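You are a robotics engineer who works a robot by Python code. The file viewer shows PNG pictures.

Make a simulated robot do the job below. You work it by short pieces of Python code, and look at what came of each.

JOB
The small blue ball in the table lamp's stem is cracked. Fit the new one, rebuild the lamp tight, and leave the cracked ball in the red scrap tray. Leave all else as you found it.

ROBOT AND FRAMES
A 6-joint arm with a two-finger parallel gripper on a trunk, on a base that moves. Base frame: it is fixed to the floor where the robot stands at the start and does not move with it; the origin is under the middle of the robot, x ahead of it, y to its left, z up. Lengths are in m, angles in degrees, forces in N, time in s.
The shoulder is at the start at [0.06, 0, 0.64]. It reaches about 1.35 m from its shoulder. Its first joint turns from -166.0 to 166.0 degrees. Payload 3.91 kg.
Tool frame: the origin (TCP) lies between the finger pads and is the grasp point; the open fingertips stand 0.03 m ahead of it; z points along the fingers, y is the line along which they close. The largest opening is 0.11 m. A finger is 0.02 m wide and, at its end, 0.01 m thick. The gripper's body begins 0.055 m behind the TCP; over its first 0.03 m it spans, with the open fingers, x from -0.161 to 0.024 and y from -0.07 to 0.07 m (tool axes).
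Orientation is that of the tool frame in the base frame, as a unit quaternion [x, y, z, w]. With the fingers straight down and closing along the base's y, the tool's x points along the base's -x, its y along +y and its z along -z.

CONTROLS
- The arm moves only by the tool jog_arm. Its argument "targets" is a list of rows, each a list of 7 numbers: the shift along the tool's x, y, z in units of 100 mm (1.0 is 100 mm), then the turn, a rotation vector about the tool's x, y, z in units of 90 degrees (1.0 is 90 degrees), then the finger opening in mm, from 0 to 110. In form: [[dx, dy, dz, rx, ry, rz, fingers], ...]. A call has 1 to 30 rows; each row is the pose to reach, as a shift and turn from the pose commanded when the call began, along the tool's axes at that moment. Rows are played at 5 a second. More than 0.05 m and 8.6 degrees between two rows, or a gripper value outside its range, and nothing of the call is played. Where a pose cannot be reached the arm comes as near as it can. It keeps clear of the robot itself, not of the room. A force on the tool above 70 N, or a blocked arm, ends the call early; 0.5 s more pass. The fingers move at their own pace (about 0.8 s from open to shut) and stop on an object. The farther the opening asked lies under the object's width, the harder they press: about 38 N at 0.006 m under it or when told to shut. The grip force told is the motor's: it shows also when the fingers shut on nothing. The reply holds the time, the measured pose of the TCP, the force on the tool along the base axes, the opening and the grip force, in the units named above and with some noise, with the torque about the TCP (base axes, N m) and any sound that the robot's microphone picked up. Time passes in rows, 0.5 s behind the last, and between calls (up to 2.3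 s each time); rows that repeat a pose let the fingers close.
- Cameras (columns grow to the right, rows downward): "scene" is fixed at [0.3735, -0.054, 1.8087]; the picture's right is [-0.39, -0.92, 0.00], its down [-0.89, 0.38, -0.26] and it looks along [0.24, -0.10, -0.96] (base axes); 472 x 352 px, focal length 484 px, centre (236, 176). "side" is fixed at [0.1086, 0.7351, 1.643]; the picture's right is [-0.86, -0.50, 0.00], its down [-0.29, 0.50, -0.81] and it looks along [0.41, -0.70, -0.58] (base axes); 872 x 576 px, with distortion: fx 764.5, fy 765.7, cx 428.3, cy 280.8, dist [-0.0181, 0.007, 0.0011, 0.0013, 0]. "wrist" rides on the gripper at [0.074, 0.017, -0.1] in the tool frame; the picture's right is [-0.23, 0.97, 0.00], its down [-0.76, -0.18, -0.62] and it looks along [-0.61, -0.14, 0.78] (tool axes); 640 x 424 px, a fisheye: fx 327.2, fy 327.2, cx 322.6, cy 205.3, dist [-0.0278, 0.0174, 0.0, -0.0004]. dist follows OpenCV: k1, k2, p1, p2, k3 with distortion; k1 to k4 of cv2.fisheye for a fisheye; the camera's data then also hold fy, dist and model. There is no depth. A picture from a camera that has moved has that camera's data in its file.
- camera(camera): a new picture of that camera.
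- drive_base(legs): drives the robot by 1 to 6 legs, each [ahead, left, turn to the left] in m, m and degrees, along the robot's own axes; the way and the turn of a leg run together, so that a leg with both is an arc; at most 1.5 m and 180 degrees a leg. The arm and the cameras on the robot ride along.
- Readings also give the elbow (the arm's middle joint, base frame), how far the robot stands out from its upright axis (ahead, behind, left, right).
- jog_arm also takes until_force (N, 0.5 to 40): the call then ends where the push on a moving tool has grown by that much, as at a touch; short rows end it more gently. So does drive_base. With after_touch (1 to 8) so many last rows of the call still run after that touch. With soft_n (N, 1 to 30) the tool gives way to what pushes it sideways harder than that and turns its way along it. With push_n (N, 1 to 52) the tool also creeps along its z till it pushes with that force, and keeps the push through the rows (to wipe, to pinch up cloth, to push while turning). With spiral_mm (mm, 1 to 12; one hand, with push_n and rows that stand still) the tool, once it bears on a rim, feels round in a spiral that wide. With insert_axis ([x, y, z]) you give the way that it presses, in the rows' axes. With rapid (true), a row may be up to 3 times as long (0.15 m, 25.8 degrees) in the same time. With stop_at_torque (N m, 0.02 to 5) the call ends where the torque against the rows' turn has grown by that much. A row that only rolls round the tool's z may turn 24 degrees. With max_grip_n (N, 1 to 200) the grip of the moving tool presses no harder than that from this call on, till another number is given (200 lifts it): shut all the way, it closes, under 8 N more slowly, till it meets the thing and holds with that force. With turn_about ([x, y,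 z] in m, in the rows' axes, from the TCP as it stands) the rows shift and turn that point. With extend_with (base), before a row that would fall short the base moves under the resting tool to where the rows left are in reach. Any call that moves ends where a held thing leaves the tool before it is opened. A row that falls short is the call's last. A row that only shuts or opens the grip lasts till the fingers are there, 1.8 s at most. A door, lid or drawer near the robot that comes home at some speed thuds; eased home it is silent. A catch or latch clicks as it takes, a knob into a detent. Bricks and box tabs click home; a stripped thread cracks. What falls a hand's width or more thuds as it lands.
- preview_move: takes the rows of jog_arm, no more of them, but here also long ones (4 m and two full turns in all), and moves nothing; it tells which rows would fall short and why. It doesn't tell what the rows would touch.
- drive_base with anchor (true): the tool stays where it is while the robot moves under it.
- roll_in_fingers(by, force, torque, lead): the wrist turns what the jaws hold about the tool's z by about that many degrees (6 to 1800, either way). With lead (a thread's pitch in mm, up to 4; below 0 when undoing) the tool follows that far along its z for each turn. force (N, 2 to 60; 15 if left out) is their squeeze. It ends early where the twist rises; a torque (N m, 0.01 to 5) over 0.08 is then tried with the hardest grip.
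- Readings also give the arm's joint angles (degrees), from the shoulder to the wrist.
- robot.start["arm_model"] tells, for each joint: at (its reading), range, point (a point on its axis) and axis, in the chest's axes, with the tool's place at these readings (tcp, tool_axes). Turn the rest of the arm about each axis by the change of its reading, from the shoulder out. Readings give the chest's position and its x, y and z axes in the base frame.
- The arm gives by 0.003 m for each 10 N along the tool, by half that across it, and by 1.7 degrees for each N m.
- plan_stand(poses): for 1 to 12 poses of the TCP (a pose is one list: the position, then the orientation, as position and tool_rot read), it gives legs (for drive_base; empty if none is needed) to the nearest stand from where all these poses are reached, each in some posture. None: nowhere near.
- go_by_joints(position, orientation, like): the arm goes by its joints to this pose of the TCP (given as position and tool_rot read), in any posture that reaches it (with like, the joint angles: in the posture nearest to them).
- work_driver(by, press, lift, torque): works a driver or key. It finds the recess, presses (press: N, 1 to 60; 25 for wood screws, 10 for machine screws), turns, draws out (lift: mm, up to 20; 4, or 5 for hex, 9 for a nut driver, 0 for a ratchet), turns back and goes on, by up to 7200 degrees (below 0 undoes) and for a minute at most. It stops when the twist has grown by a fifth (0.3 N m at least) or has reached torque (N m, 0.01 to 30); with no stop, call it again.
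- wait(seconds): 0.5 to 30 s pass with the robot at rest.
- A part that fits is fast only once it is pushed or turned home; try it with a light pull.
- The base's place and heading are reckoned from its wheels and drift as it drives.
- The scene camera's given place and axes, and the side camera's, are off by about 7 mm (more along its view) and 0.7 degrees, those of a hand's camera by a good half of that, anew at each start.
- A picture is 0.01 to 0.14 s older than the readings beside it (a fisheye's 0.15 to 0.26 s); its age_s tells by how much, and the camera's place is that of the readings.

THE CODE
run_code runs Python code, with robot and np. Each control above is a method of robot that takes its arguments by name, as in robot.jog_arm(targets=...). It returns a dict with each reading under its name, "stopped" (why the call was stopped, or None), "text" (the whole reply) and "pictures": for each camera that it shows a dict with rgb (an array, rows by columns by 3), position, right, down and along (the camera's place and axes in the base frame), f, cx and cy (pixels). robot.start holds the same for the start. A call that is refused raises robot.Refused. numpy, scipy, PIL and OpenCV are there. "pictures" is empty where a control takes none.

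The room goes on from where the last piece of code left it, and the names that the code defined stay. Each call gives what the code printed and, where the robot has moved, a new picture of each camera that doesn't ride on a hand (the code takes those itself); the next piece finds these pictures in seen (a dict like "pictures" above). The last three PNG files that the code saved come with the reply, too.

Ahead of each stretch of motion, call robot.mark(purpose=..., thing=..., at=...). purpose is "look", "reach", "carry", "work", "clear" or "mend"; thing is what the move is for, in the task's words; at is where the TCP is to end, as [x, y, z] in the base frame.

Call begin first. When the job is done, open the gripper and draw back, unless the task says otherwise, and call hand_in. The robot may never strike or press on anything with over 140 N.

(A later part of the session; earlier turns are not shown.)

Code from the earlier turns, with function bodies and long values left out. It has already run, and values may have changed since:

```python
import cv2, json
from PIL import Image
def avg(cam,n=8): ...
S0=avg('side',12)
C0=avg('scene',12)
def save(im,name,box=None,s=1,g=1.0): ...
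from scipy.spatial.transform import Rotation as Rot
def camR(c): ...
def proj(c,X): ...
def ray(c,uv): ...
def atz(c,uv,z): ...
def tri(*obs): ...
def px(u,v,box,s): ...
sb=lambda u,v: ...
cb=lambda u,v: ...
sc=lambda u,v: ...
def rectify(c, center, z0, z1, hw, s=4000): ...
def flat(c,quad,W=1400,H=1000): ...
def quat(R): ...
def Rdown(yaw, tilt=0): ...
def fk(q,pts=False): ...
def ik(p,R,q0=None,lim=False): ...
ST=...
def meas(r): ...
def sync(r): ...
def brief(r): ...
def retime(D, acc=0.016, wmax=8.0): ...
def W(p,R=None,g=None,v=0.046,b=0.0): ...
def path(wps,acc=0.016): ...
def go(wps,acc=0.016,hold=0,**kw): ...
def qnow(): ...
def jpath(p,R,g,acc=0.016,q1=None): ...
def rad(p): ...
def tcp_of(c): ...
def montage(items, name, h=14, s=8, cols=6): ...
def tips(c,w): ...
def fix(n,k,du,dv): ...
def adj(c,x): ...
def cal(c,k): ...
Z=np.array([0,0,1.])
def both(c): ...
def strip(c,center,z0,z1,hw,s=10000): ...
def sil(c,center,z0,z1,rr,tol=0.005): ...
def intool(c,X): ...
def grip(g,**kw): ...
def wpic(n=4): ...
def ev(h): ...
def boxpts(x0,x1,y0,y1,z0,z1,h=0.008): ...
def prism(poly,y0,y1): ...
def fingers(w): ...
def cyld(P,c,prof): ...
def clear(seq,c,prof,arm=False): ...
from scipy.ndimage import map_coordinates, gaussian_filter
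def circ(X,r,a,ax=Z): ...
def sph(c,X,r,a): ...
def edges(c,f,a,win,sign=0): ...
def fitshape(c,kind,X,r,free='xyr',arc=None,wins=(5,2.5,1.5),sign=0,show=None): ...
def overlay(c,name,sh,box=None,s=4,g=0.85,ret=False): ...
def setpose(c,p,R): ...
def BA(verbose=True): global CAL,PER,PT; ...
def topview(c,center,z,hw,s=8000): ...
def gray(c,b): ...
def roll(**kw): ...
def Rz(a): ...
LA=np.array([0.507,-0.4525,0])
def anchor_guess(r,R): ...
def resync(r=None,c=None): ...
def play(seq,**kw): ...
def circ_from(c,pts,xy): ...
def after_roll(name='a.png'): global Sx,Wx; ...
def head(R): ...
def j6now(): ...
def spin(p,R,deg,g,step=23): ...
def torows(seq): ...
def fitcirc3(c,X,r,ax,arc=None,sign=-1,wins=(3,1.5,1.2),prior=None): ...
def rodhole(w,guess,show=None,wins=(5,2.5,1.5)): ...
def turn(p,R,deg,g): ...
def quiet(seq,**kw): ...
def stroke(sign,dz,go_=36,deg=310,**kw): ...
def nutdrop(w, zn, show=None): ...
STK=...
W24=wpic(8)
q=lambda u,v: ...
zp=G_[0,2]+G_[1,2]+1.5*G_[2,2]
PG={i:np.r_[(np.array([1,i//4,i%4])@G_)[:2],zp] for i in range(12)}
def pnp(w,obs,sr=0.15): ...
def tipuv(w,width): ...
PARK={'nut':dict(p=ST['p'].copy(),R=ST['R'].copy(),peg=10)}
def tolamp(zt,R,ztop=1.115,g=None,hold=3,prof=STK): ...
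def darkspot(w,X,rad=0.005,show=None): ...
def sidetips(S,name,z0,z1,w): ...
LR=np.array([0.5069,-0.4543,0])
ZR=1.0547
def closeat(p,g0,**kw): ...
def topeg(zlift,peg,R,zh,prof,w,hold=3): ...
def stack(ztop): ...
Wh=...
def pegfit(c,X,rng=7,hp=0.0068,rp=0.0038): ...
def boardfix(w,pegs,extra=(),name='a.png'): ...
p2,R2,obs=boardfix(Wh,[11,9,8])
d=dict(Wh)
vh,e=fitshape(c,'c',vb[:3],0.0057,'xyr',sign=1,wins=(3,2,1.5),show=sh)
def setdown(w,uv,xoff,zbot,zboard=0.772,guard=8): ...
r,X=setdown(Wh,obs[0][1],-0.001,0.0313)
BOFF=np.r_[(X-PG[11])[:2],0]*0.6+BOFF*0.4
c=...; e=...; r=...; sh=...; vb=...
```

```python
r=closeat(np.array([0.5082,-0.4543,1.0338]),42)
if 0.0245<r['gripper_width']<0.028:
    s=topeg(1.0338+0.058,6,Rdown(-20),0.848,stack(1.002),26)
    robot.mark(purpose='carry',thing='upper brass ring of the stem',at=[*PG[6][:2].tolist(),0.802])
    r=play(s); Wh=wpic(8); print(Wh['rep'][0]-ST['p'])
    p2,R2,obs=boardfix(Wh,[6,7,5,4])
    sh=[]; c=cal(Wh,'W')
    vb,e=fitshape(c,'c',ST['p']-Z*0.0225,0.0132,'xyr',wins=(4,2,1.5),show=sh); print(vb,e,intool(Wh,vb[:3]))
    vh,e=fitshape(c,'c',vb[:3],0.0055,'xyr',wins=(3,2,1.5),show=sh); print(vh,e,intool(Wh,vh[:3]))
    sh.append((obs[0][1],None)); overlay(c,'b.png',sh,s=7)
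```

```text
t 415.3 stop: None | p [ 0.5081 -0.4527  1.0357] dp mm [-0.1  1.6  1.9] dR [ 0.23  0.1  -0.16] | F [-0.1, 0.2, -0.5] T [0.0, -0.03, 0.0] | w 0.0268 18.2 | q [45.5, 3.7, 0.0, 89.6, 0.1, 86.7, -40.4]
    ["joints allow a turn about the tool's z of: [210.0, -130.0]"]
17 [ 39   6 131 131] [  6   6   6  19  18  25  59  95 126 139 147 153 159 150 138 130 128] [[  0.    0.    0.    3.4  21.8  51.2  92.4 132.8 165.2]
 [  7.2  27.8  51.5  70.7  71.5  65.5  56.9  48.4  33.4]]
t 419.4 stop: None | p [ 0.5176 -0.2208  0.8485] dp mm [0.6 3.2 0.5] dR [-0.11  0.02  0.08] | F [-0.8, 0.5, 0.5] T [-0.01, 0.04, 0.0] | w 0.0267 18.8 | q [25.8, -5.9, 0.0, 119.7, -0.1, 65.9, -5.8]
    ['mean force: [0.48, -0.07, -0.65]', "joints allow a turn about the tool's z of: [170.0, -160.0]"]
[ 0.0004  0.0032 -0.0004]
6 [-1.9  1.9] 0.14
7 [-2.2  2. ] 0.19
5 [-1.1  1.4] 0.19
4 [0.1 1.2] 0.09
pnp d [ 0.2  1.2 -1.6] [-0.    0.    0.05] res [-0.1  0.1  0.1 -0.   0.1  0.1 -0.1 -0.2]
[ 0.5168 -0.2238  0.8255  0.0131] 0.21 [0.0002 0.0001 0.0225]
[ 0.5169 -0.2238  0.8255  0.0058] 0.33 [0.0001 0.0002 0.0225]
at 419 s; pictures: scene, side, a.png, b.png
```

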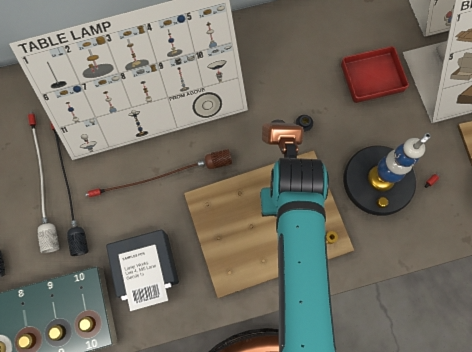

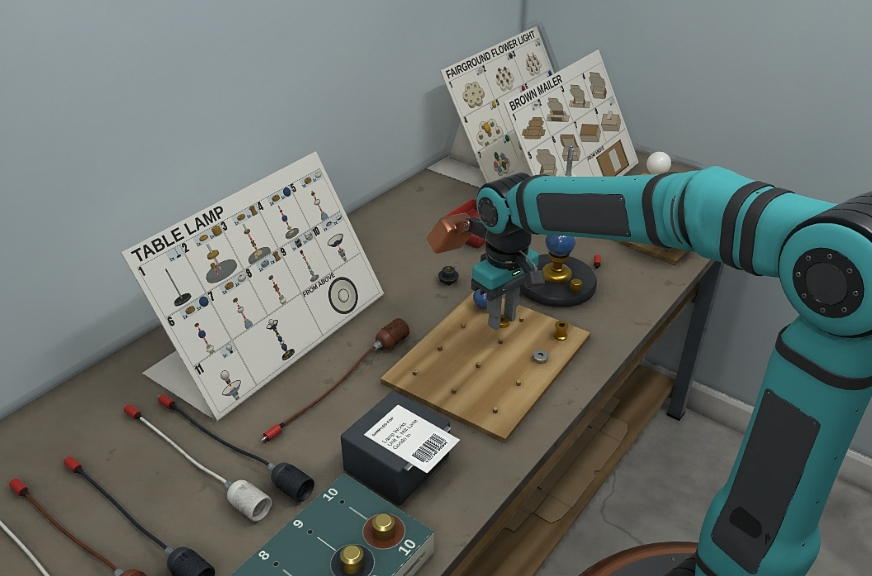

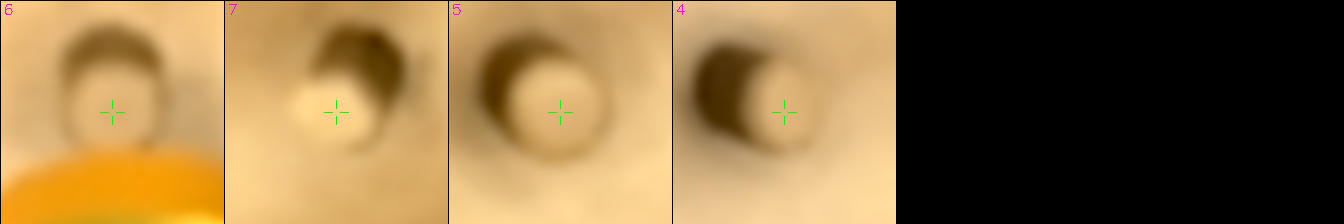

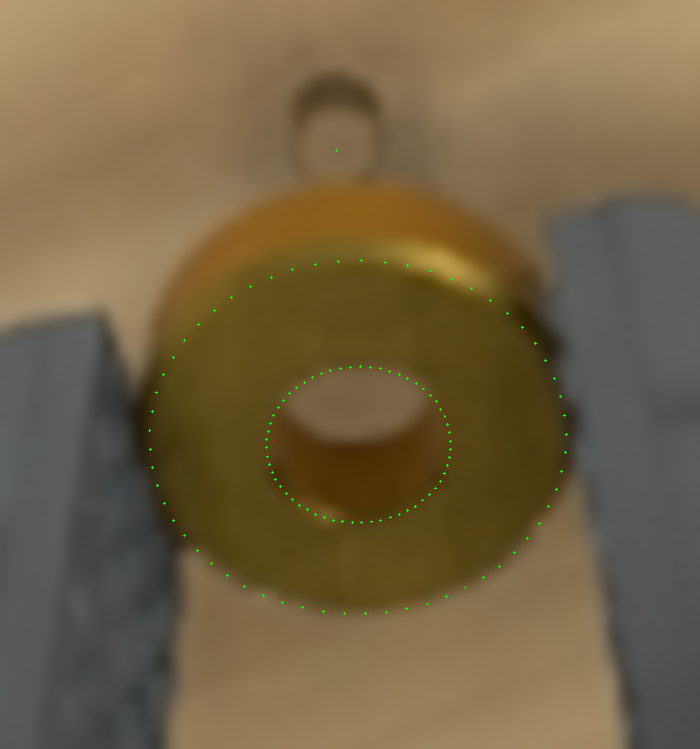

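```python
def setdown(w,uv,xoff,zbot,zboard=0.7708,guard=8):
    X=atz(cal(w,'W'),uv,0.778); pt=X-ST['R']@np.array([xoff,0,0]); pt[2]=zboard+zbot; print('aim',pt)
    go([W(pt+Z*0.028,b=0.008,v=0.02),W(pt+Z*0.011,v=0.015)])
    return go([W(pt,v=0.004)],until_force=guard,hold=1),X
r,X=setdown(Wh,obs[0][1],0.0001,0.0315)
BOFF=np.r_[(X-PG[6])[:2],0]*0.5+BOFF*0.5; print(BOFF)
if not r['stopped']:
    PARK['cap']=dict(p=ST['p'].copy(),R=ST['R'].copy(),peg=6)
    robot.mark(purpose='clear',thing='upper brass ring of the stem',at=(ST['p']+Z*0.05).tolist())
    r=grip(52); Wf=wpic(4); print(intool(Wf,fitshape(cal(Wf,'W'),'c',ST['p']-Z*0.0225,0.0131,'xyr',wins=(4,2,1.5))[0][:3]))
    LR=np.array([0.5076,-0.4543,0])
    s=tolamp(1.015,Rdown(-40),prof=stack(1.002))
    robot.mark(purpose='reach',thing='small white bead of the stem',at=(LR+Z*1.015).tolist())
    r=play(s)
    Wg=wpic(6); Sg=avg('side',8); sh=[]; c,u=darkspot(Wg,LR+Z*ZR,show=sh); Xr=atz(c,u,ZR); print(Xr,Wg['rep'][0]-ST['p'])
    sh.append((proj(c,circ(np.r_[Xr[:2],0.9923],0.018,np.linspace(0,6.28,60))),None)); sh.append((proj(c,circ(np.r_[Xr[:2],1.0023],0.0057,np.linspace(0,6.28,30))),None))
    overlay(c,'a.png',sh,box=(220,60,430,300),s=5); sidetips(Sg,'b.png',0.94,1.07,0.052)
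```

```text
aim [ 0.5173 -0.2254  0.8023]
t 420.7 stop: None | p [ 0.5176 -0.2231  0.8146] dp mm [0.3 2.3 1.3] dR [-0.11  0.02  0.08] | F [-0.2, 0.3, -0.4] T [-0.02, -0.03, -0.02] | w 0.0267 18.6 | q [26.0, -4.5, 0.0, 122.2, -0.1, 62.1, -6.0]
    ["joints allow a turn about the tool's z of: [170.0, -160.0]"]
t 421.8 stop: None | p [ 0.5174 -0.2232  0.8053] dp mm [0.1 2.2 3. ] dR [-0.11  0.02  0.08] | F [1.3, -0.1, 2.7] T [0.04, 0.02, 0.02] | w 0.0268 18.7 | q [26.1, -4.0, 0.0, 122.9, -0.1, 60.8, -6.1]
    ["joints allow a turn about the tool's z of: [170.0, -160.0]"]
[ 0.0002 -0.0036  0.    ]
t 422.4 stop: None | p [ 0.5165 -0.2248  0.8027] dp mm [-0.8  0.6  0.4] dR [-0.11  0.02  0.08] | F [-0.5, 0.5, -0.3] T [-0.01, -0.03, 0.02] | w 0.0517 0.0 | q [26.1, -4.0, 0.0, 123.0, 0.0, 60.8, -6.2]
    ['mean force: [0.26, 0.43, 0.74]', "joints allow a turn about the tool's z of: [170.0, -160.0]"]
[0.0001 0.0003 0.0225]
18 [ 13   7  93 105] [103 110 120 131 137 125 113 103  87  61  35  35  36  22  20  15   7   7]
t 427.1 stop: None | p [ 0.5069 -0.4532  1.0173] dp mm [-0.7  1.1  2.3] dR [-0.32  0.12  0.23] | F [0.4, -0.1, 0.0] T [-0.02, -0.01, 0.0] | w 0.0517 0.0 | q [45.4, 3.6, 0.0, 91.7, -0.2, 84.4, -5.5]
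    ['mean force: [0.15, -0.17, -0.06]', "joints allow a turn about the tool's z of: [170.0, -160.0]"]
[ 0.5065 -0.4527  1.0547] [0.0013 0.0008 0.0015]
at 427 s; pictures: scene, side, a.png, b.png
```

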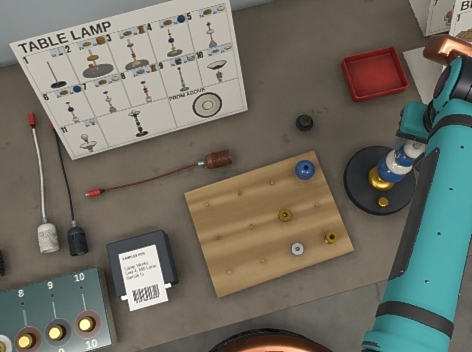

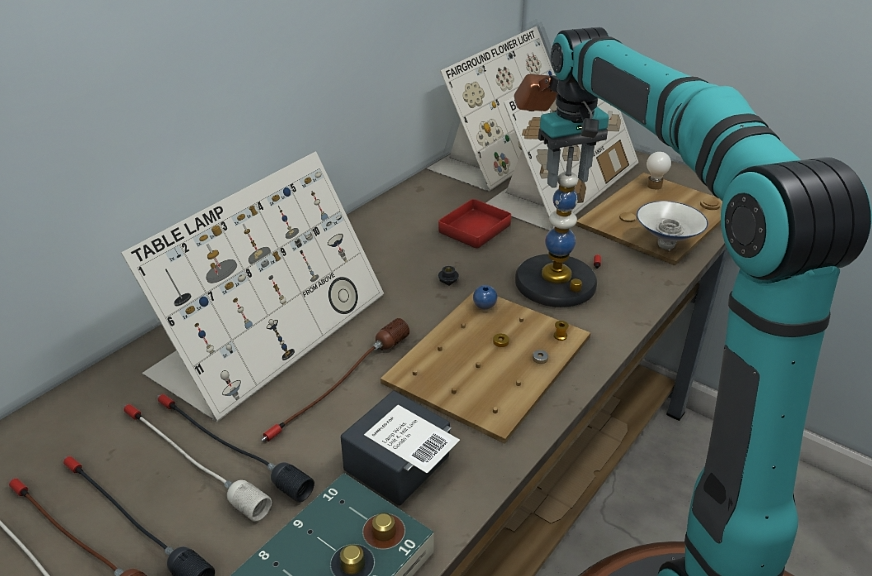

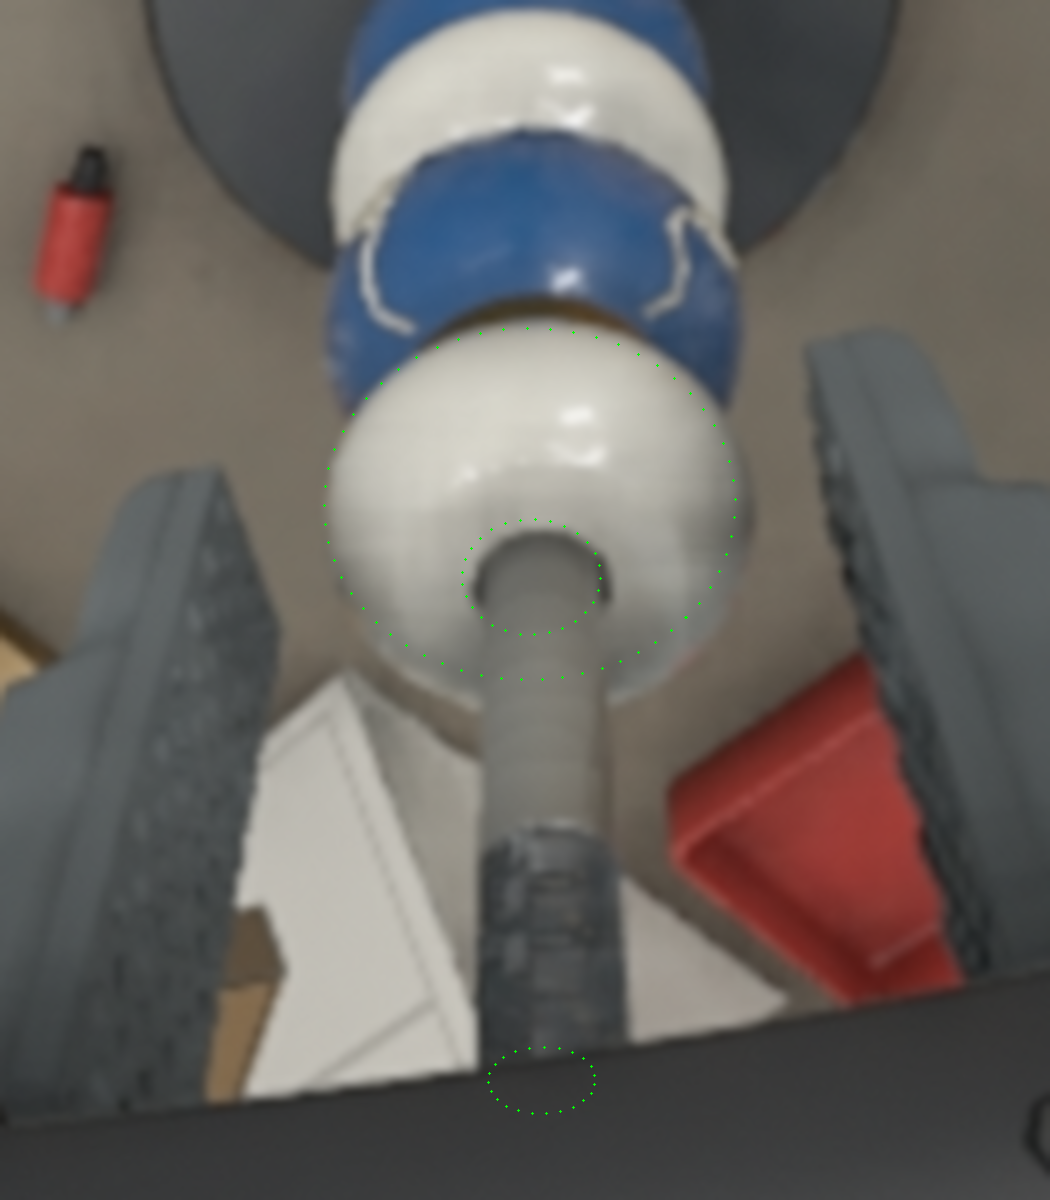

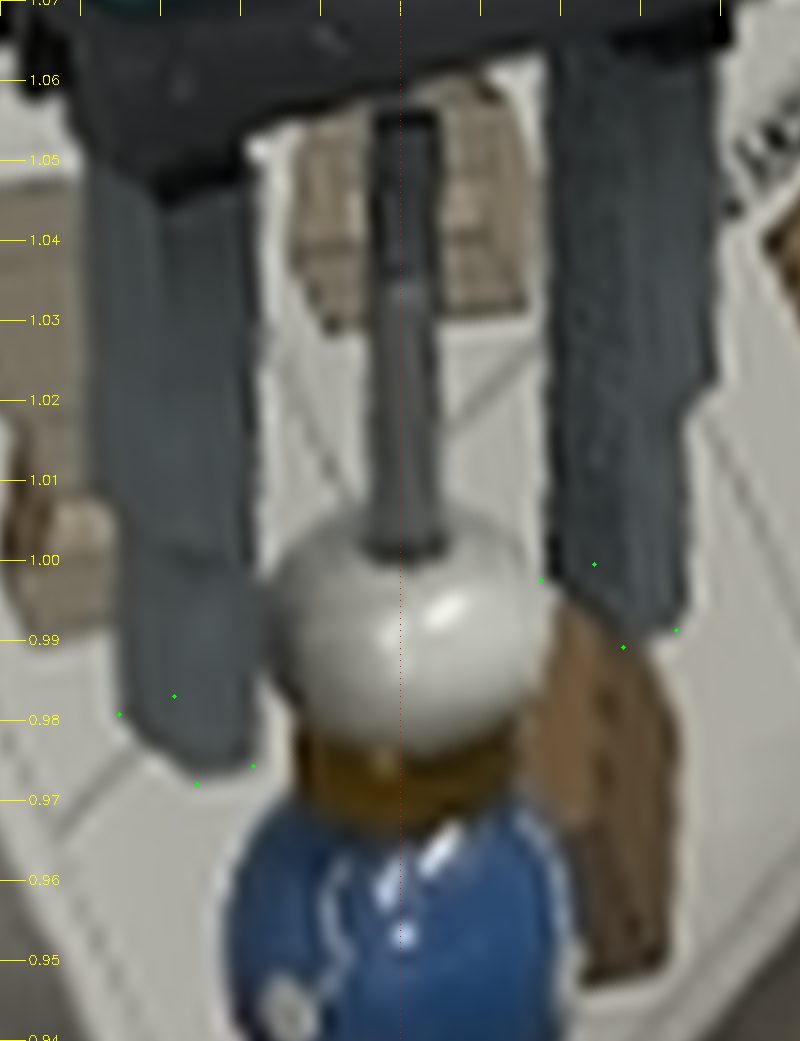

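```python
c=cal(Wg,'W'); Xl,wd=sil(c,LR,1.038,1.046,0.005,0.003); print('rod lateral',Xl,wd,intool(Wg,Xl+Z*1.04))
vh,e=fitshape(c,'c',[0.5078,-0.453,1.0023],0.0057,'xy',sign=1,arc=[(30,220)],wins=(2.5,1.5)); print(vh,e,intool(Wg,vh[:3]))
t=intool(Wg,vh[:3]); t[1]=0.5*(t[1]+intool(Wg,Xl+Z*1.04)[1]); t[2]=0
r=closeat(ST['p']+ST['R']@t-Z*0.0008,52)
if 0.034<r['gripper_width']<0.039:
    s=topeg(1.0145+0.078,7,Rdown(-25),0.862,stack(0.982),36)
    robot.mark(purpose='carry',thing='small white bead of the stem',at=[*PG[7][:2].tolist(),0.803])
    r=play(s); Wh=wpic(8); print(Wh['rep'][0]-ST['p'])
    p2,R2,obs=boardfix(Wh,[7,5,4,2])
    sh=[]; c=cal(Wh,'W')
    vh,e=fitshape(c,'c',ST['p']-Z*0.012,0.0057,'xyr',sign=1,wins=(4,2,1.5),show=sh); print(vh,e,intool(Wh,vh[:3]))
    sh.append((obs[0][1],None)); overlay(c,'b.png',sh,box=(260,70,390,220),s=7)
```

```text
rod lateral [ 0.5082 -0.4538  0.    ] 0.009399999999999943 [-0.0002  0.0008 -0.025 ]
[ 0.5078 -0.453   1.0023  0.0057] 0.1 [0.0007 0.0011 0.0127]
t 428.2 stop: None | p [ 0.5077 -0.4525  1.0151] dp mm [0.  0.6 0.9] dR [-0.24  0.33  0.12] | F [-0.5, 0.3, -0.1] T [-0.03, 0.01, 0.01] | w 0.0366 18.3 | q [45.3, 3.6, 0.0, 91.8, -0.3, 84.4, -5.4]
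    ["joints allow a turn about the tool's z of: [170.0, -160.0]"]
16 [ 19   9 145  90] [ 9 13 13 13 21 15 25 53 77 82 81 82 85 87 69 64] [[  0.    0.    0.    0.    6.2  26.   57.7  91.7 117.7]
 [  7.3  28.   51.8  75.5  92.3  88.2  78.4  64.1  39.4]]
t 432.3 stop: None | p [ 0.5103 -0.301   0.864 ] dp mm [-1.1 -0.9  2. ] dR [-0.02 -0.11 -0.18] | F [0.3, 0.7, -0.3] T [-0.03, 0.05, 0.01] | w 0.0364 18.4 | q [33.6, -3.2, 0.0, 115.3, 0.1, 67.6, -8.6]
    ['mean force: [0.29, -0.02, -0.82]', "joints allow a turn about the tool's z of: [180.0, -160.0]"]
[-0.      0.0009  0.002 ]
7 [ 2.  -0.1] 0.28
5 [ 0.6 -1.5] 0.33
4 [ 3.2 -8. ] 0.79
2 [ 1.4 -0.9] 0.17
pnp d [-0.4 -1.1  0.1] [ 0.08 -0.01 -0.24] res [-0.3 -0.4  0.1  0.5  0.1 -0.1]
[ 0.5112 -0.2996  0.85    0.0054] 0.16 [0.0004 0.0004 0.012 ]
at 432 s; pictures: scene, side, a.png, b.png
```

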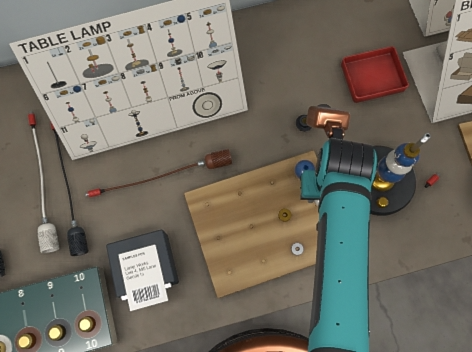

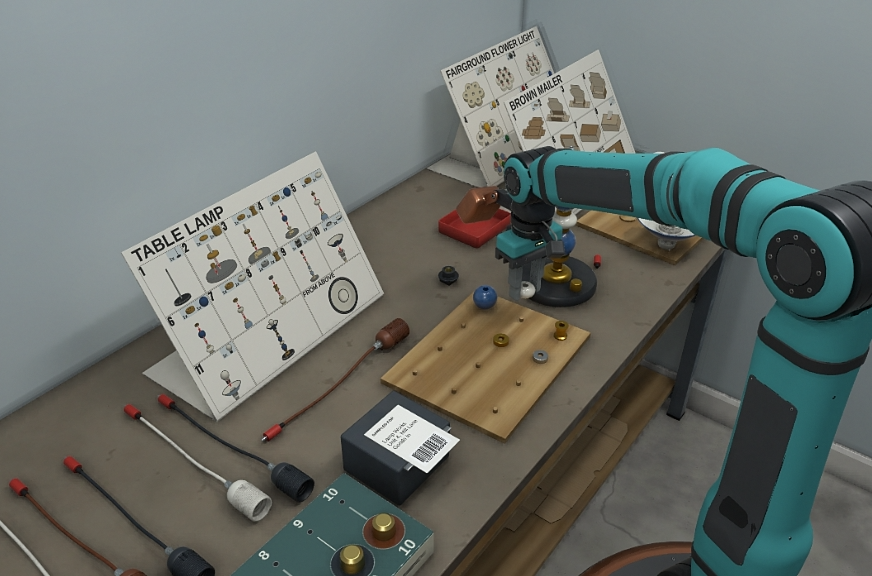

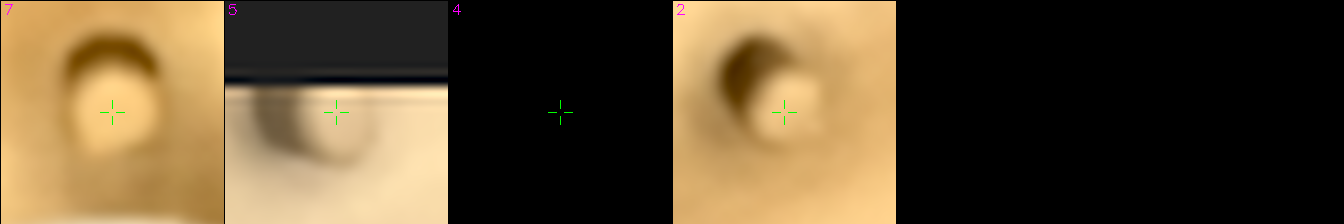

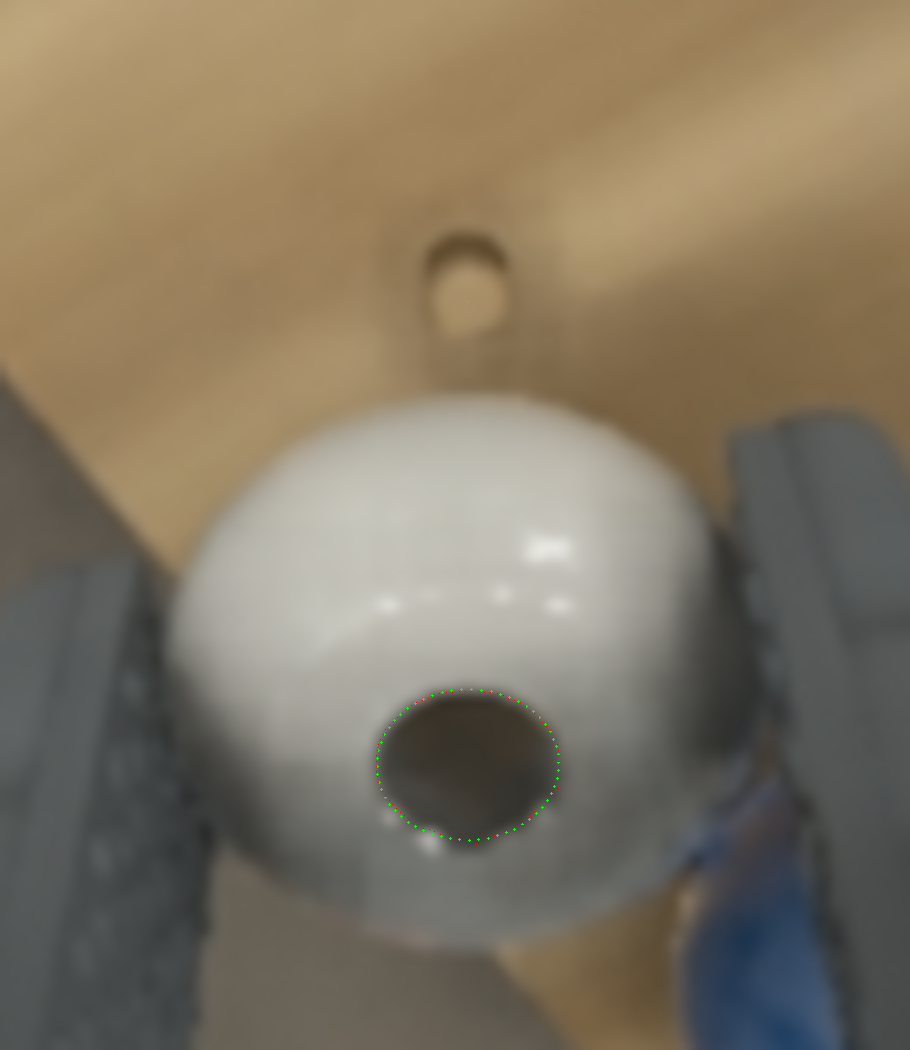

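```python
r,X=setdown(Wh,obs[0][1],0.0003,0.032,zboard=0.771)
BOFF=np.r_[(X-PG[7])[:2],0]*0.5+BOFF*0.5; print(BOFF)
if not r['stopped']:
    PARK['bead']=dict(p=ST['p'].copy(),R=ST['R'].copy(),peg=7)
    robot.mark(purpose='clear',thing='small white bead of the stem',at=(ST['p']+Z*0.05).tolist())
    r=grip(50); Wf=wpic(4); print(intool(Wf,fitshape(cal(Wf,'W'),'c',ST['p']-Z*0.012,0.0054,'xyr',sign=1,wins=(4,2,1.5))[0][:3]))
    LR=np.array([0.5077,-0.4540,0])
    s=tolamp(1.006,Rdown(-40),g=42,prof=stack(0.982))
    robot.mark(purpose='reach',thing='lower brass ring of the stem',at=(LR+Z*1.005).tolist())
    r=play(s)
    Wg=wpic(6); Sg=avg('side',8); sh=[]; c=cal(Wg,'W'); print(Wg['rep'][0]-ST['p'])
    Xl,wd=sil(c,LR,1.0,1.02,0.005,0.003); print('rod lateral',Xl,wd,intool(Wg,Xl+Z*1.04))
    vb,e=fitshape(c,'c',np.r_[Xl[:2],0.982],0.0131,'xyr',wins=(4,2,1.5),show=sh); print(vb,e,intool(Wg,vb[:3]))
    overlay(c,'a.png',sh,box=(220,60,430,300),s=5); sidetips(Sg,'b.png',0.94,1.07,0.042)
```

```text
aim [ 0.5122 -0.2991  0.803 ]
t 433.8 stop: None | p [ 0.5112 -0.2981  0.8165] dp mm [-1.   1.   2.5] dR [-0.02 -0.11 -0.18] | F [0.0, 0.8, 0.7] T [0.01, 0.0, -0.02] | w 0.0364 18.2 | q [33.5, -1.5, 0.0, 119.0, 0.1, 62.2, -8.5]
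    ["joints allow a turn about the tool's z of: [180.0, -160.0]"]
t 434.9 stop: None | p [ 0.5117 -0.2984  0.8052] dp mm [-0.5  0.7  2.2] dR [-0.16 -0.2  -0.18] | F [0.1, 0.5, 3.0] T [-0.04, 0.02, 0.01] | w 0.0364 18.2 | q [33.5, -1.1, 0.0, 119.8, 0.0, 61.0, -8.4]
    ["joints allow a turn about the tool's z of: [180.0, -160.0]"]
[ 0.0005 -0.003   0.    ]
t 435.9 stop: None | p [ 0.5113 -0.298   0.8031] dp mm [-0.9  1.1  0.1] dR [-0.02 -0.11 -0.18] | F [0.1, -0.7, -0.1] T [0.0, 0.03, -0.03] | w 0.0503 0.0 | q [33.5, -1.0, 0.0, 119.8, 0.1, 60.9, -8.4]
    ['mean force: [-0.14, 0.23, 1.84]', "joints allow a turn about the tool's z of: [180.0, -160.0]"]
[-0.0005  0.0005  0.012 ]
18 [ 4  1 93 79] [34 41 60 82 76 69 62 65 52 36 31 35 23 15 15 15  2  1]
t 440.2 stop: None | p [ 0.508  -0.4524  1.0069] dp mm [0.3 1.6 0.9] dR [0.08 0.22 0.01] | F [0.1, 0.3, -0.1] T [0.0, 0.03, 0.0] | w 0.0422 0.0 | q [45.4, 3.6, 0.0, 92.7, 0.0, 83.6, -5.3]
    ['mean force: [0.19, 0.09, -0.43]', "joints allow a turn about the tool's z of: [170.0, -160.0]"]
[0.0005 0.002  0.0007]
rod lateral [ 0.5073 -0.4543  0.    ] 0.009499999999999943 [ 0.0001 -0.0005 -0.034 ]
[ 0.5068 -0.4539  0.982   0.0137] 0.2 [ 0.0007 -0.0005  0.024 ]
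at 440 s; pictures: scene, side, a.png, b.png
```

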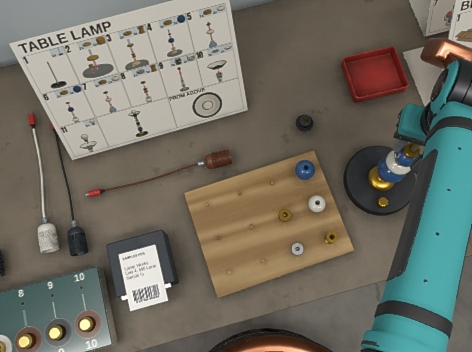

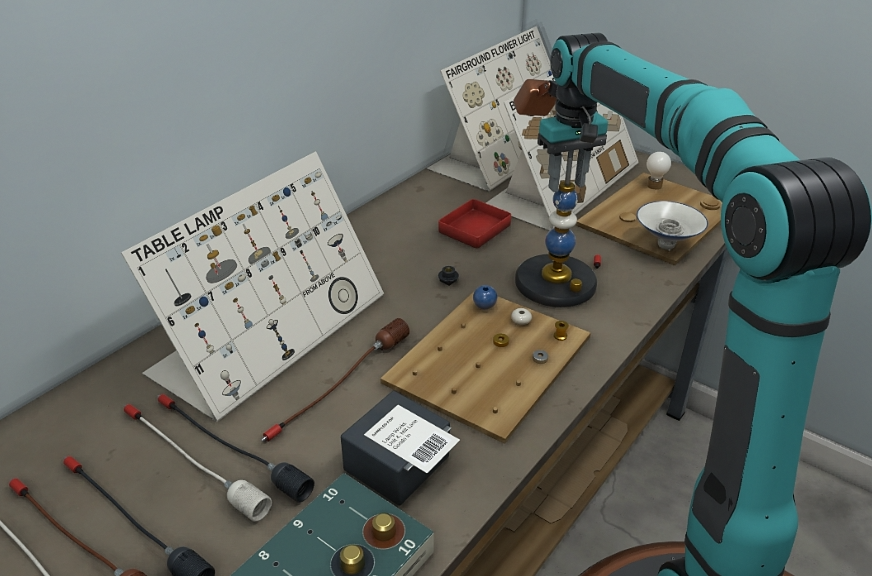

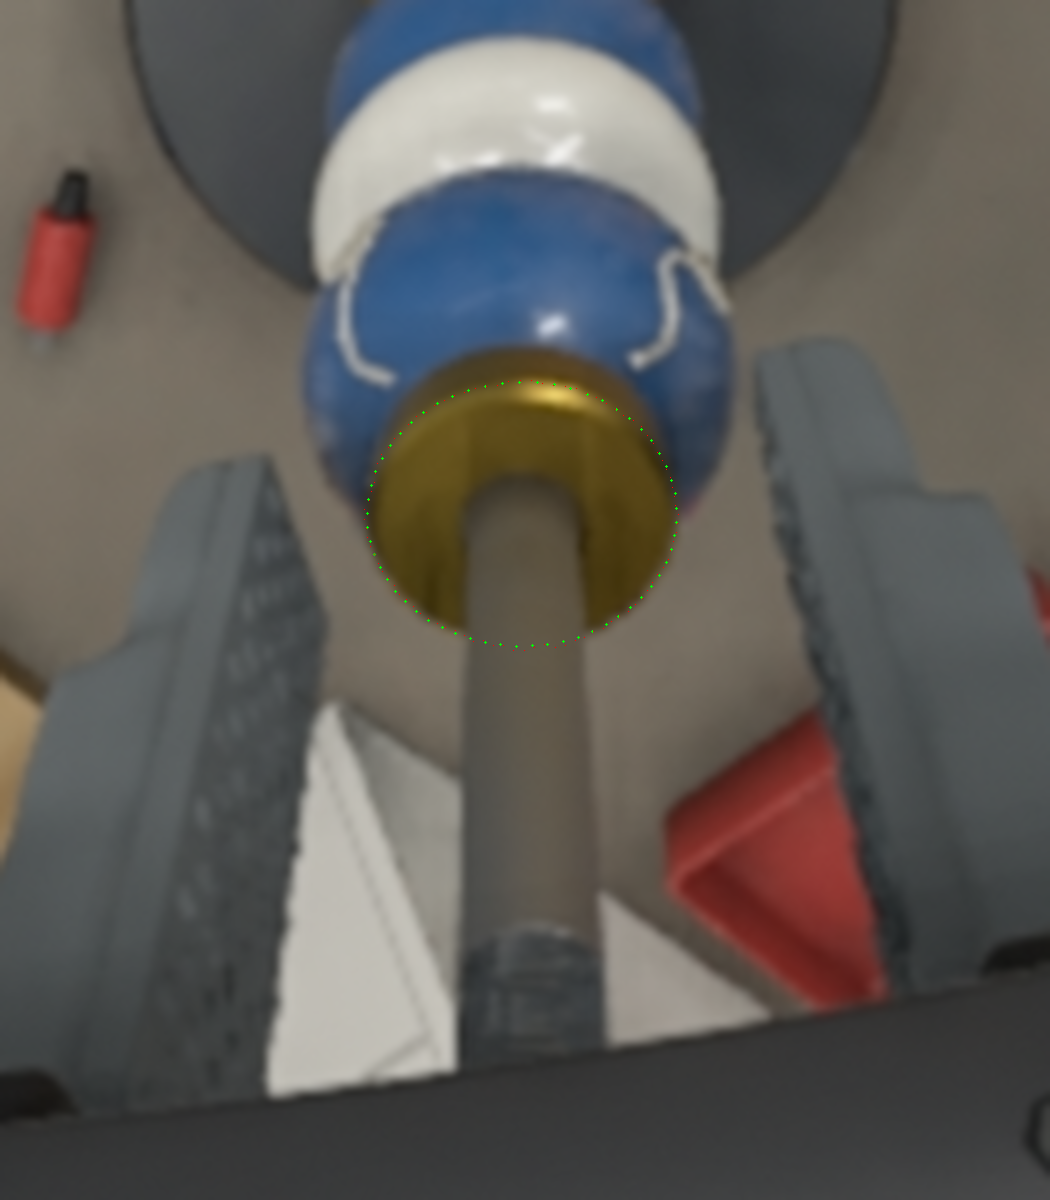

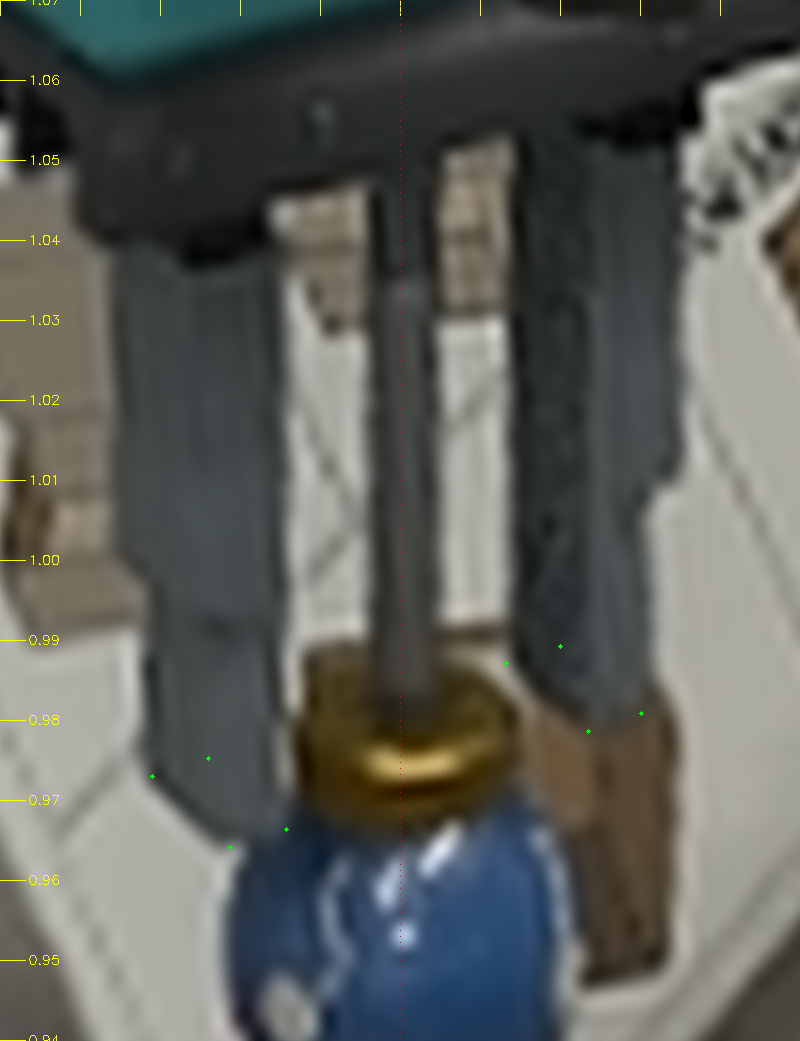

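```python
r=closeat(ST['p']+ST['R']@np.array([0.0,-0.0005,0.0015]),42)
if 0.0245<r['gripper_width']<0.028:
    s=topeg(1.0045+0.09,2,Rdown(-25),0.853,stack(0.972),26)
    robot.mark(purpose='carry',thing='lower brass ring of the stem',at=[*PG[2][:2].tolist(),0.804])
    r=play(s); Wh=wpic(8); print(Wh['rep'][0]-ST['p'])
    p2,R2,obs=boardfix(Wh,[2,1,0])
    sh=[]; c=cal(Wh,'W')
    vb,e=fitshape(c,'c',ST['p']-Z*0.0238,0.0131,'xyr',wins=(4,2,1.5),show=sh); print(vb,e,intool(Wh,vb[:3]))
    vh,e=fitshape(c,'c',vb[:3],0.0057,'xyr',wins=(3,2,1.5),show=sh); print(vh,e,intool(Wh,vh[:3]))
    sh.append((obs[0][1],None)); overlay(c,'b.png',sh,s=7)
    Sh=avg('side',8); Ch=avg('scene',6); save(Wh,'c.png',None,2)
```

```text
t 441.7 stop: None | p [ 0.5076 -0.454   1.006 ] dp mm [0.2 0.4 1.5] dR [ 0.23  0.28 -0.13] | F [0.1, -0.3, 1.3] T [-0.04, 0.01, 0.02] | w 0.0269 18.0 | q [45.4, 3.7, 0.0, 92.7, 0.0, 83.7, -5.4]
    ["joints allow a turn about the tool's z of: [170.0, -160.0]"]
18 [ 10   7 136 102] [  7   7   7   7  19  22  22  56  93 127 153 157 164 170 163 152 143 140] [[  0.    0.    0.    0.    1.2  17.9  45.6  87.  130.4]
 [  7.7  29.1  53.5  77.8  99.4 104.5  99.   90.8  82.3]]
t 445.9 stop: None | p [ 0.5946 -0.2291  0.8551] dp mm [-0.1  0.8  2.1] dR [ 0.36  0.04 -0.29] | F [-0.2, 0.0, 0.8] T [0.05, 0.01, 0.0] | w 0.0269 17.8 | q [23.3, 1.1, 0.0, 111.8, 0.3, 67.1, 1.8]
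    ['mean force: [0.05, -0.18, -0.37]', "joints allow a turn about the tool's z of: [170.0, -170.0]"]
[0.0014 0.0003 0.0008]
2 [ 1.2 -0.6] 0.14
1 [ 1.2 -1.5] 0.09
0 [-0.1 -4. ] 0.4
pnp d [ 0.3 -1.2 -0.5] [ 0.17 -0.01 -0.47] res [-0.2 -0.4 -0.4 -0.6  0.5  1.1]
[ 0.5948 -0.2298  0.8292  0.0138] 0.22 [-0.      0.0001  0.0238]
[ 0.5957 -0.2303  0.8292  0.006 ] 0.28 [-0.001   0.0001  0.0238]
at 446 s; pictures: scene, side, a.png, b.png, c.png
```

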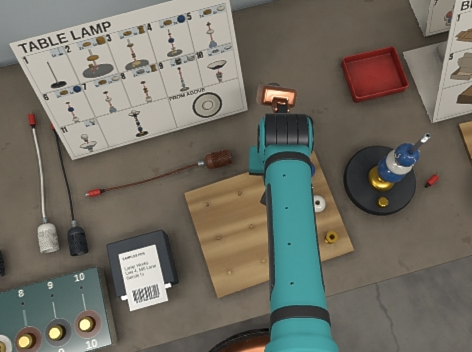

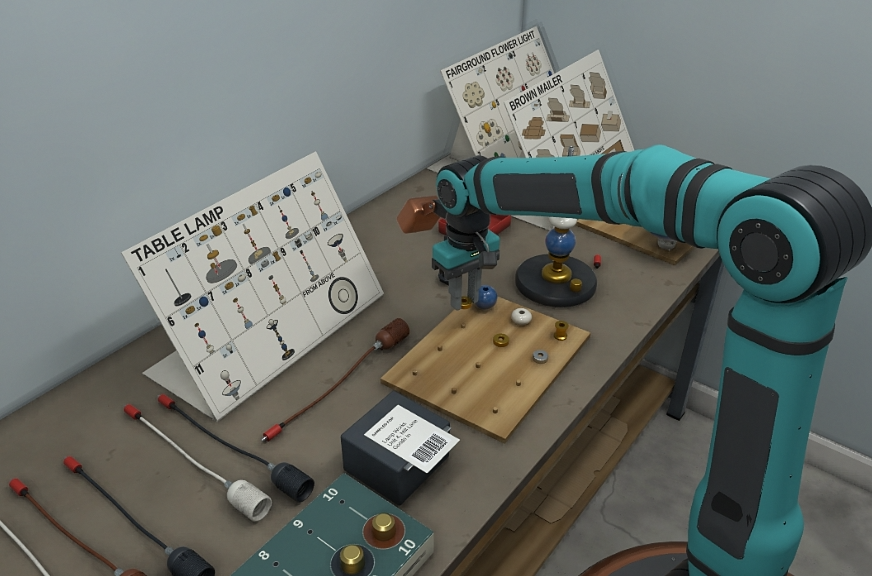

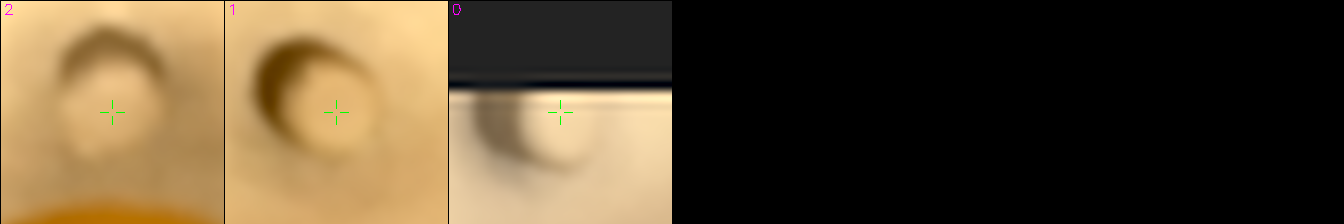

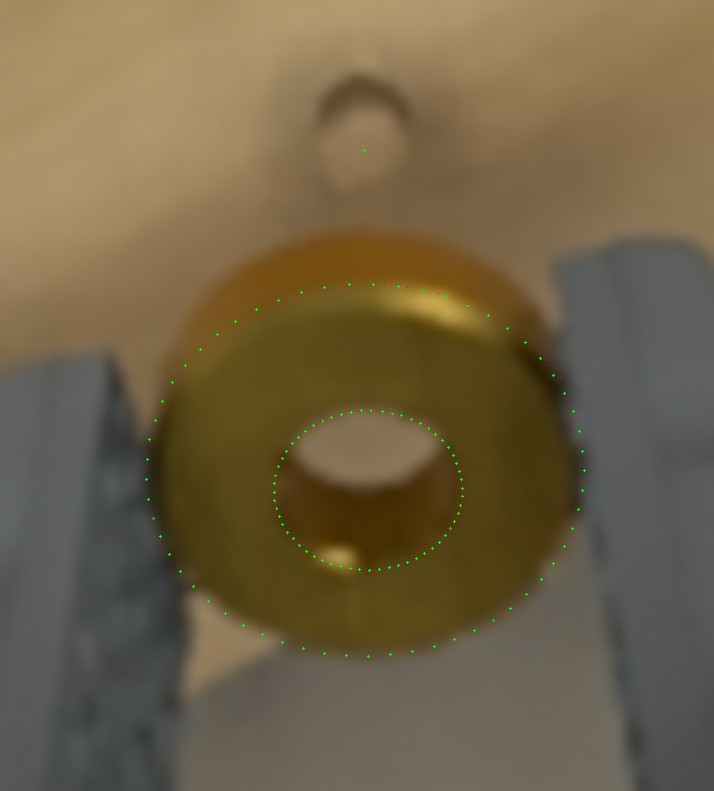

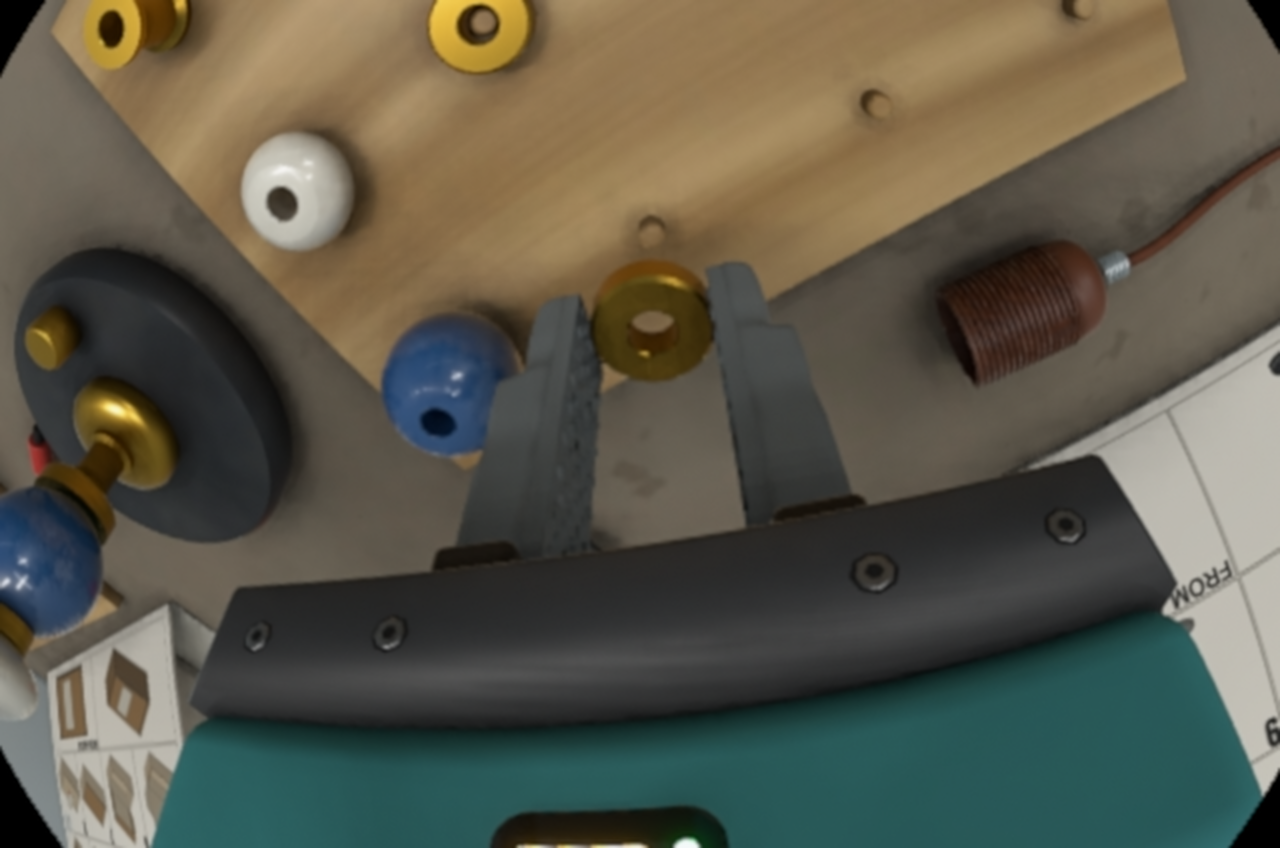

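```python
r,X=setdown(Wh,obs[0][1],-0.0005,0.0328,zboard=0.7715)
BOFF=np.r_[(X-PG[2])[:2],0]*0.5+BOFF*0.5; print(BOFF)
TR=[tri((cal(S0,'S'),sc(*a)),(cal(C0,'C'),cb(*b)))[0] for a,b in [((714,306),(690,240)),((918,177),(893,188)),((1145,262),(953,343)),((946,402),(742,398))]]; print(np.array(TR),np.mean(TR,0))
if not r['stopped']:
    PARK['spacer']=dict(p=ST['p'].copy(),R=ST['R'].copy(),peg=2)
    robot.mark(purpose='clear',thing='lower brass ring of the stem',at=(ST['p']+Z*0.05).tolist())
    r=grip(42); Wf=wpic(4); print(intool(Wf,fitshape(cal(Wf,'W'),'c',ST['p']-Z*0.0238,0.0057,'xyr',wins=(3,2,1.5))[0][:3]))
    RT=Rdown(-45.4,42); zt=RT[:,2]; GB=0.018
    pb0=LR+Z*0.9503-zt*GB
    wp=[W(ST['p']+Z*0.07,b=0.04),W([0.47,-0.345,1.02],Rdown(-40,30),g=64,b=0.05),W(pb0-zt*0.075,RT,b=0.02),W(pb0,v=0.02)]
    s=path(wp); print(len(s)); print(clear(s,LA,stack(0.972),True)); print(robot.preview_move(targets=torows(s))['text'])
```

```text
aim [ 0.5943 -0.2288  0.8043]
t 447.2 stop: None | p [ 0.5938 -0.2294  0.8156] dp mm [-0.5 -0.6  0.3] dR [ 0.36  0.04 -0.29] | F [-0.2, 0.2, -0.3] T [-0.01, -0.01, -0.01] | w 0.0269 17.8 | q [23.3, 2.2, 0.0, 114.8, 0.3, 63.0, 1.8]
    ["joints allow a turn about the tool's z of: [170.0, -170.0]"]
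t 448.5 stop: None | p [ 0.5945 -0.227   0.8058] dp mm [0.2 1.8 1.5] dR [ 0.34 -0.07 -0.29] | F [-0.1, -0.7, 1.9] T [-0.07, 0.0, -0.04] | w 0.0269 18.5 | q [23.1, 2.7, 0.0, 115.5, 0.2, 61.8, 2.0]
    ["joints allow a turn about the tool's z of: [170.0, -170.0]"]
[ 0.0005 -0.0026  0.    ]
[[ 0.7972 -0.4983  0.7945]
 [ 0.782  -0.6268  0.7891]
 [ 0.6794 -0.6105  0.7901]
 [ 0.6947 -0.4802  0.7958]] [ 0.7383 -0.5539  0.7924]
t 449.1 stop: None | p [ 0.5946 -0.227   0.8054] dp mm [0.3 1.8 1.1] dR [-0.29  0.3  -0.18] | F [-0.9, -0.9, 0.5] T [-0.01, -0.01, -0.02] | w 0.042 0.0 | q [23.0, 2.7, 0.0, 115.5, -0.3, 61.8, 2.4]
    ['mean force: [0.31, -0.45, 0.49]', "joints allow a turn about the tool's z of: [170.0, -170.0]"]
[-0.0007  0.0002  0.0238]
16
[[121 138 137 125 109  90  89  68  71  81  83  69  55  39  24  19]
 [122 127 134 125 122  96  77  63  52  46  40  30  15   9   9   9]
 [ 95 117 147 171 190 214 239 260 266 262 252 239 224 210 196 190]
 [165 170 174 166 157 153 160 172 181 179 171 157 139 121 103  96]]
every row is in reach
at 449 s; pictures: scene, side
```

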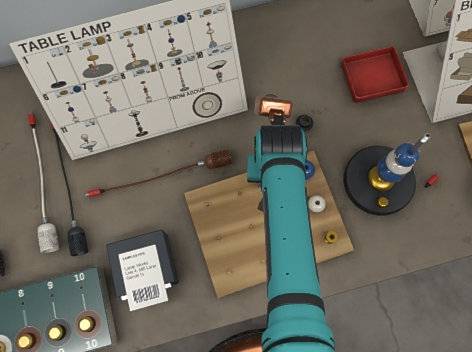

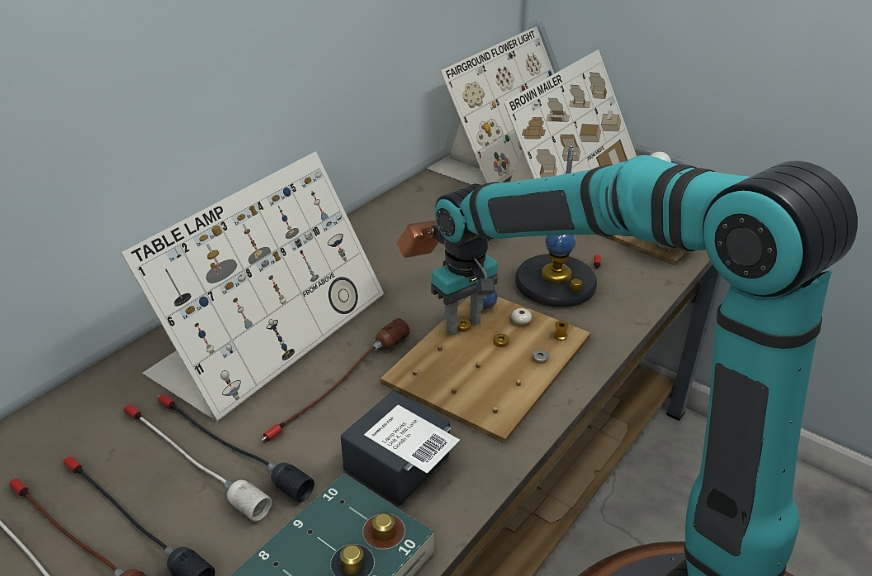

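```python
wp=[W(ST['p']+Z*0.07,b=0.04),W([0.46,-0.35,1.025],Rdown(-40,32),g=64,b=0.04),W(pb0-zt*0.09,RT,b=0.02),W(pb0,v=0.02)]
s=path(wp); print(len(s),clear(s,LA,stack(0.972),True)[:2])
robot.mark(purpose='reach',thing='cracked blue ball',at=pb0.tolist())
r=play(s+[s[-1]]*3)
Wg=wpic(6); Sg=avg('side',8); sh=[]; c=cal(Wg,'W'); print(Wg['rep'][0]-ST['p'])
Xl,wd=sil(c,LR,0.975,0.985,0.005,0.004); print('rod lateral',Xl,wd,intool(Wg,Xl+Z*0.98))
vb,e=fitshape(c,'s',LR+Z*0.9503,0.022,'xyz',wins=(8,3,1.5),show=sh); print(vb,e,intool(Wg,vb[:3]))
overlay(c,'a.png',sh,box=(200,20,450,290),s=4); Image.fromarray(rectify(c,LR[:2],0.88,1.0,0.04,8000)).save('c.png')
save(Sg,'b.png',(520,90,660,250),6)
```

```text
17 [[121 137 137 125 109  90  90  67  72  87  95  85  69  55  39  24  19]
 [122 127 133 125 123  97  78  63  58  58  53  45  30  15   9   9   9]]
t 453.2 stop: None | p [ 0.4995 -0.4439  0.964 ] dp mm [0.3 1.5 0.3] dR [ 0.08  0.3  -0.11] | F [0.5, 0.0, 0.2] T [-0.03, -0.01, -0.02] | w 0.0638 0.1 | q [45.2, -9.5, 0.0, 116.2, -0.5, 31.3, 0.6]
    ['mean force: [-0.01, -0.19, -0.31]', "joints allow a turn about the tool's z of: [170.0, -170.0]"]
[0.0012 0.0022 0.0015]
rod lateral [ 0.5071 -0.4544  0.    ] 0.009399999999999943 [-0.0198 -0.0007 -0.0041]
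[ 0.5041 -0.4504  0.9532  0.022 ] 0.36 [ 0.0019 -0.0001  0.0125]
at 453 s; pictures: scene, side, a.png, c.png, b.png
```

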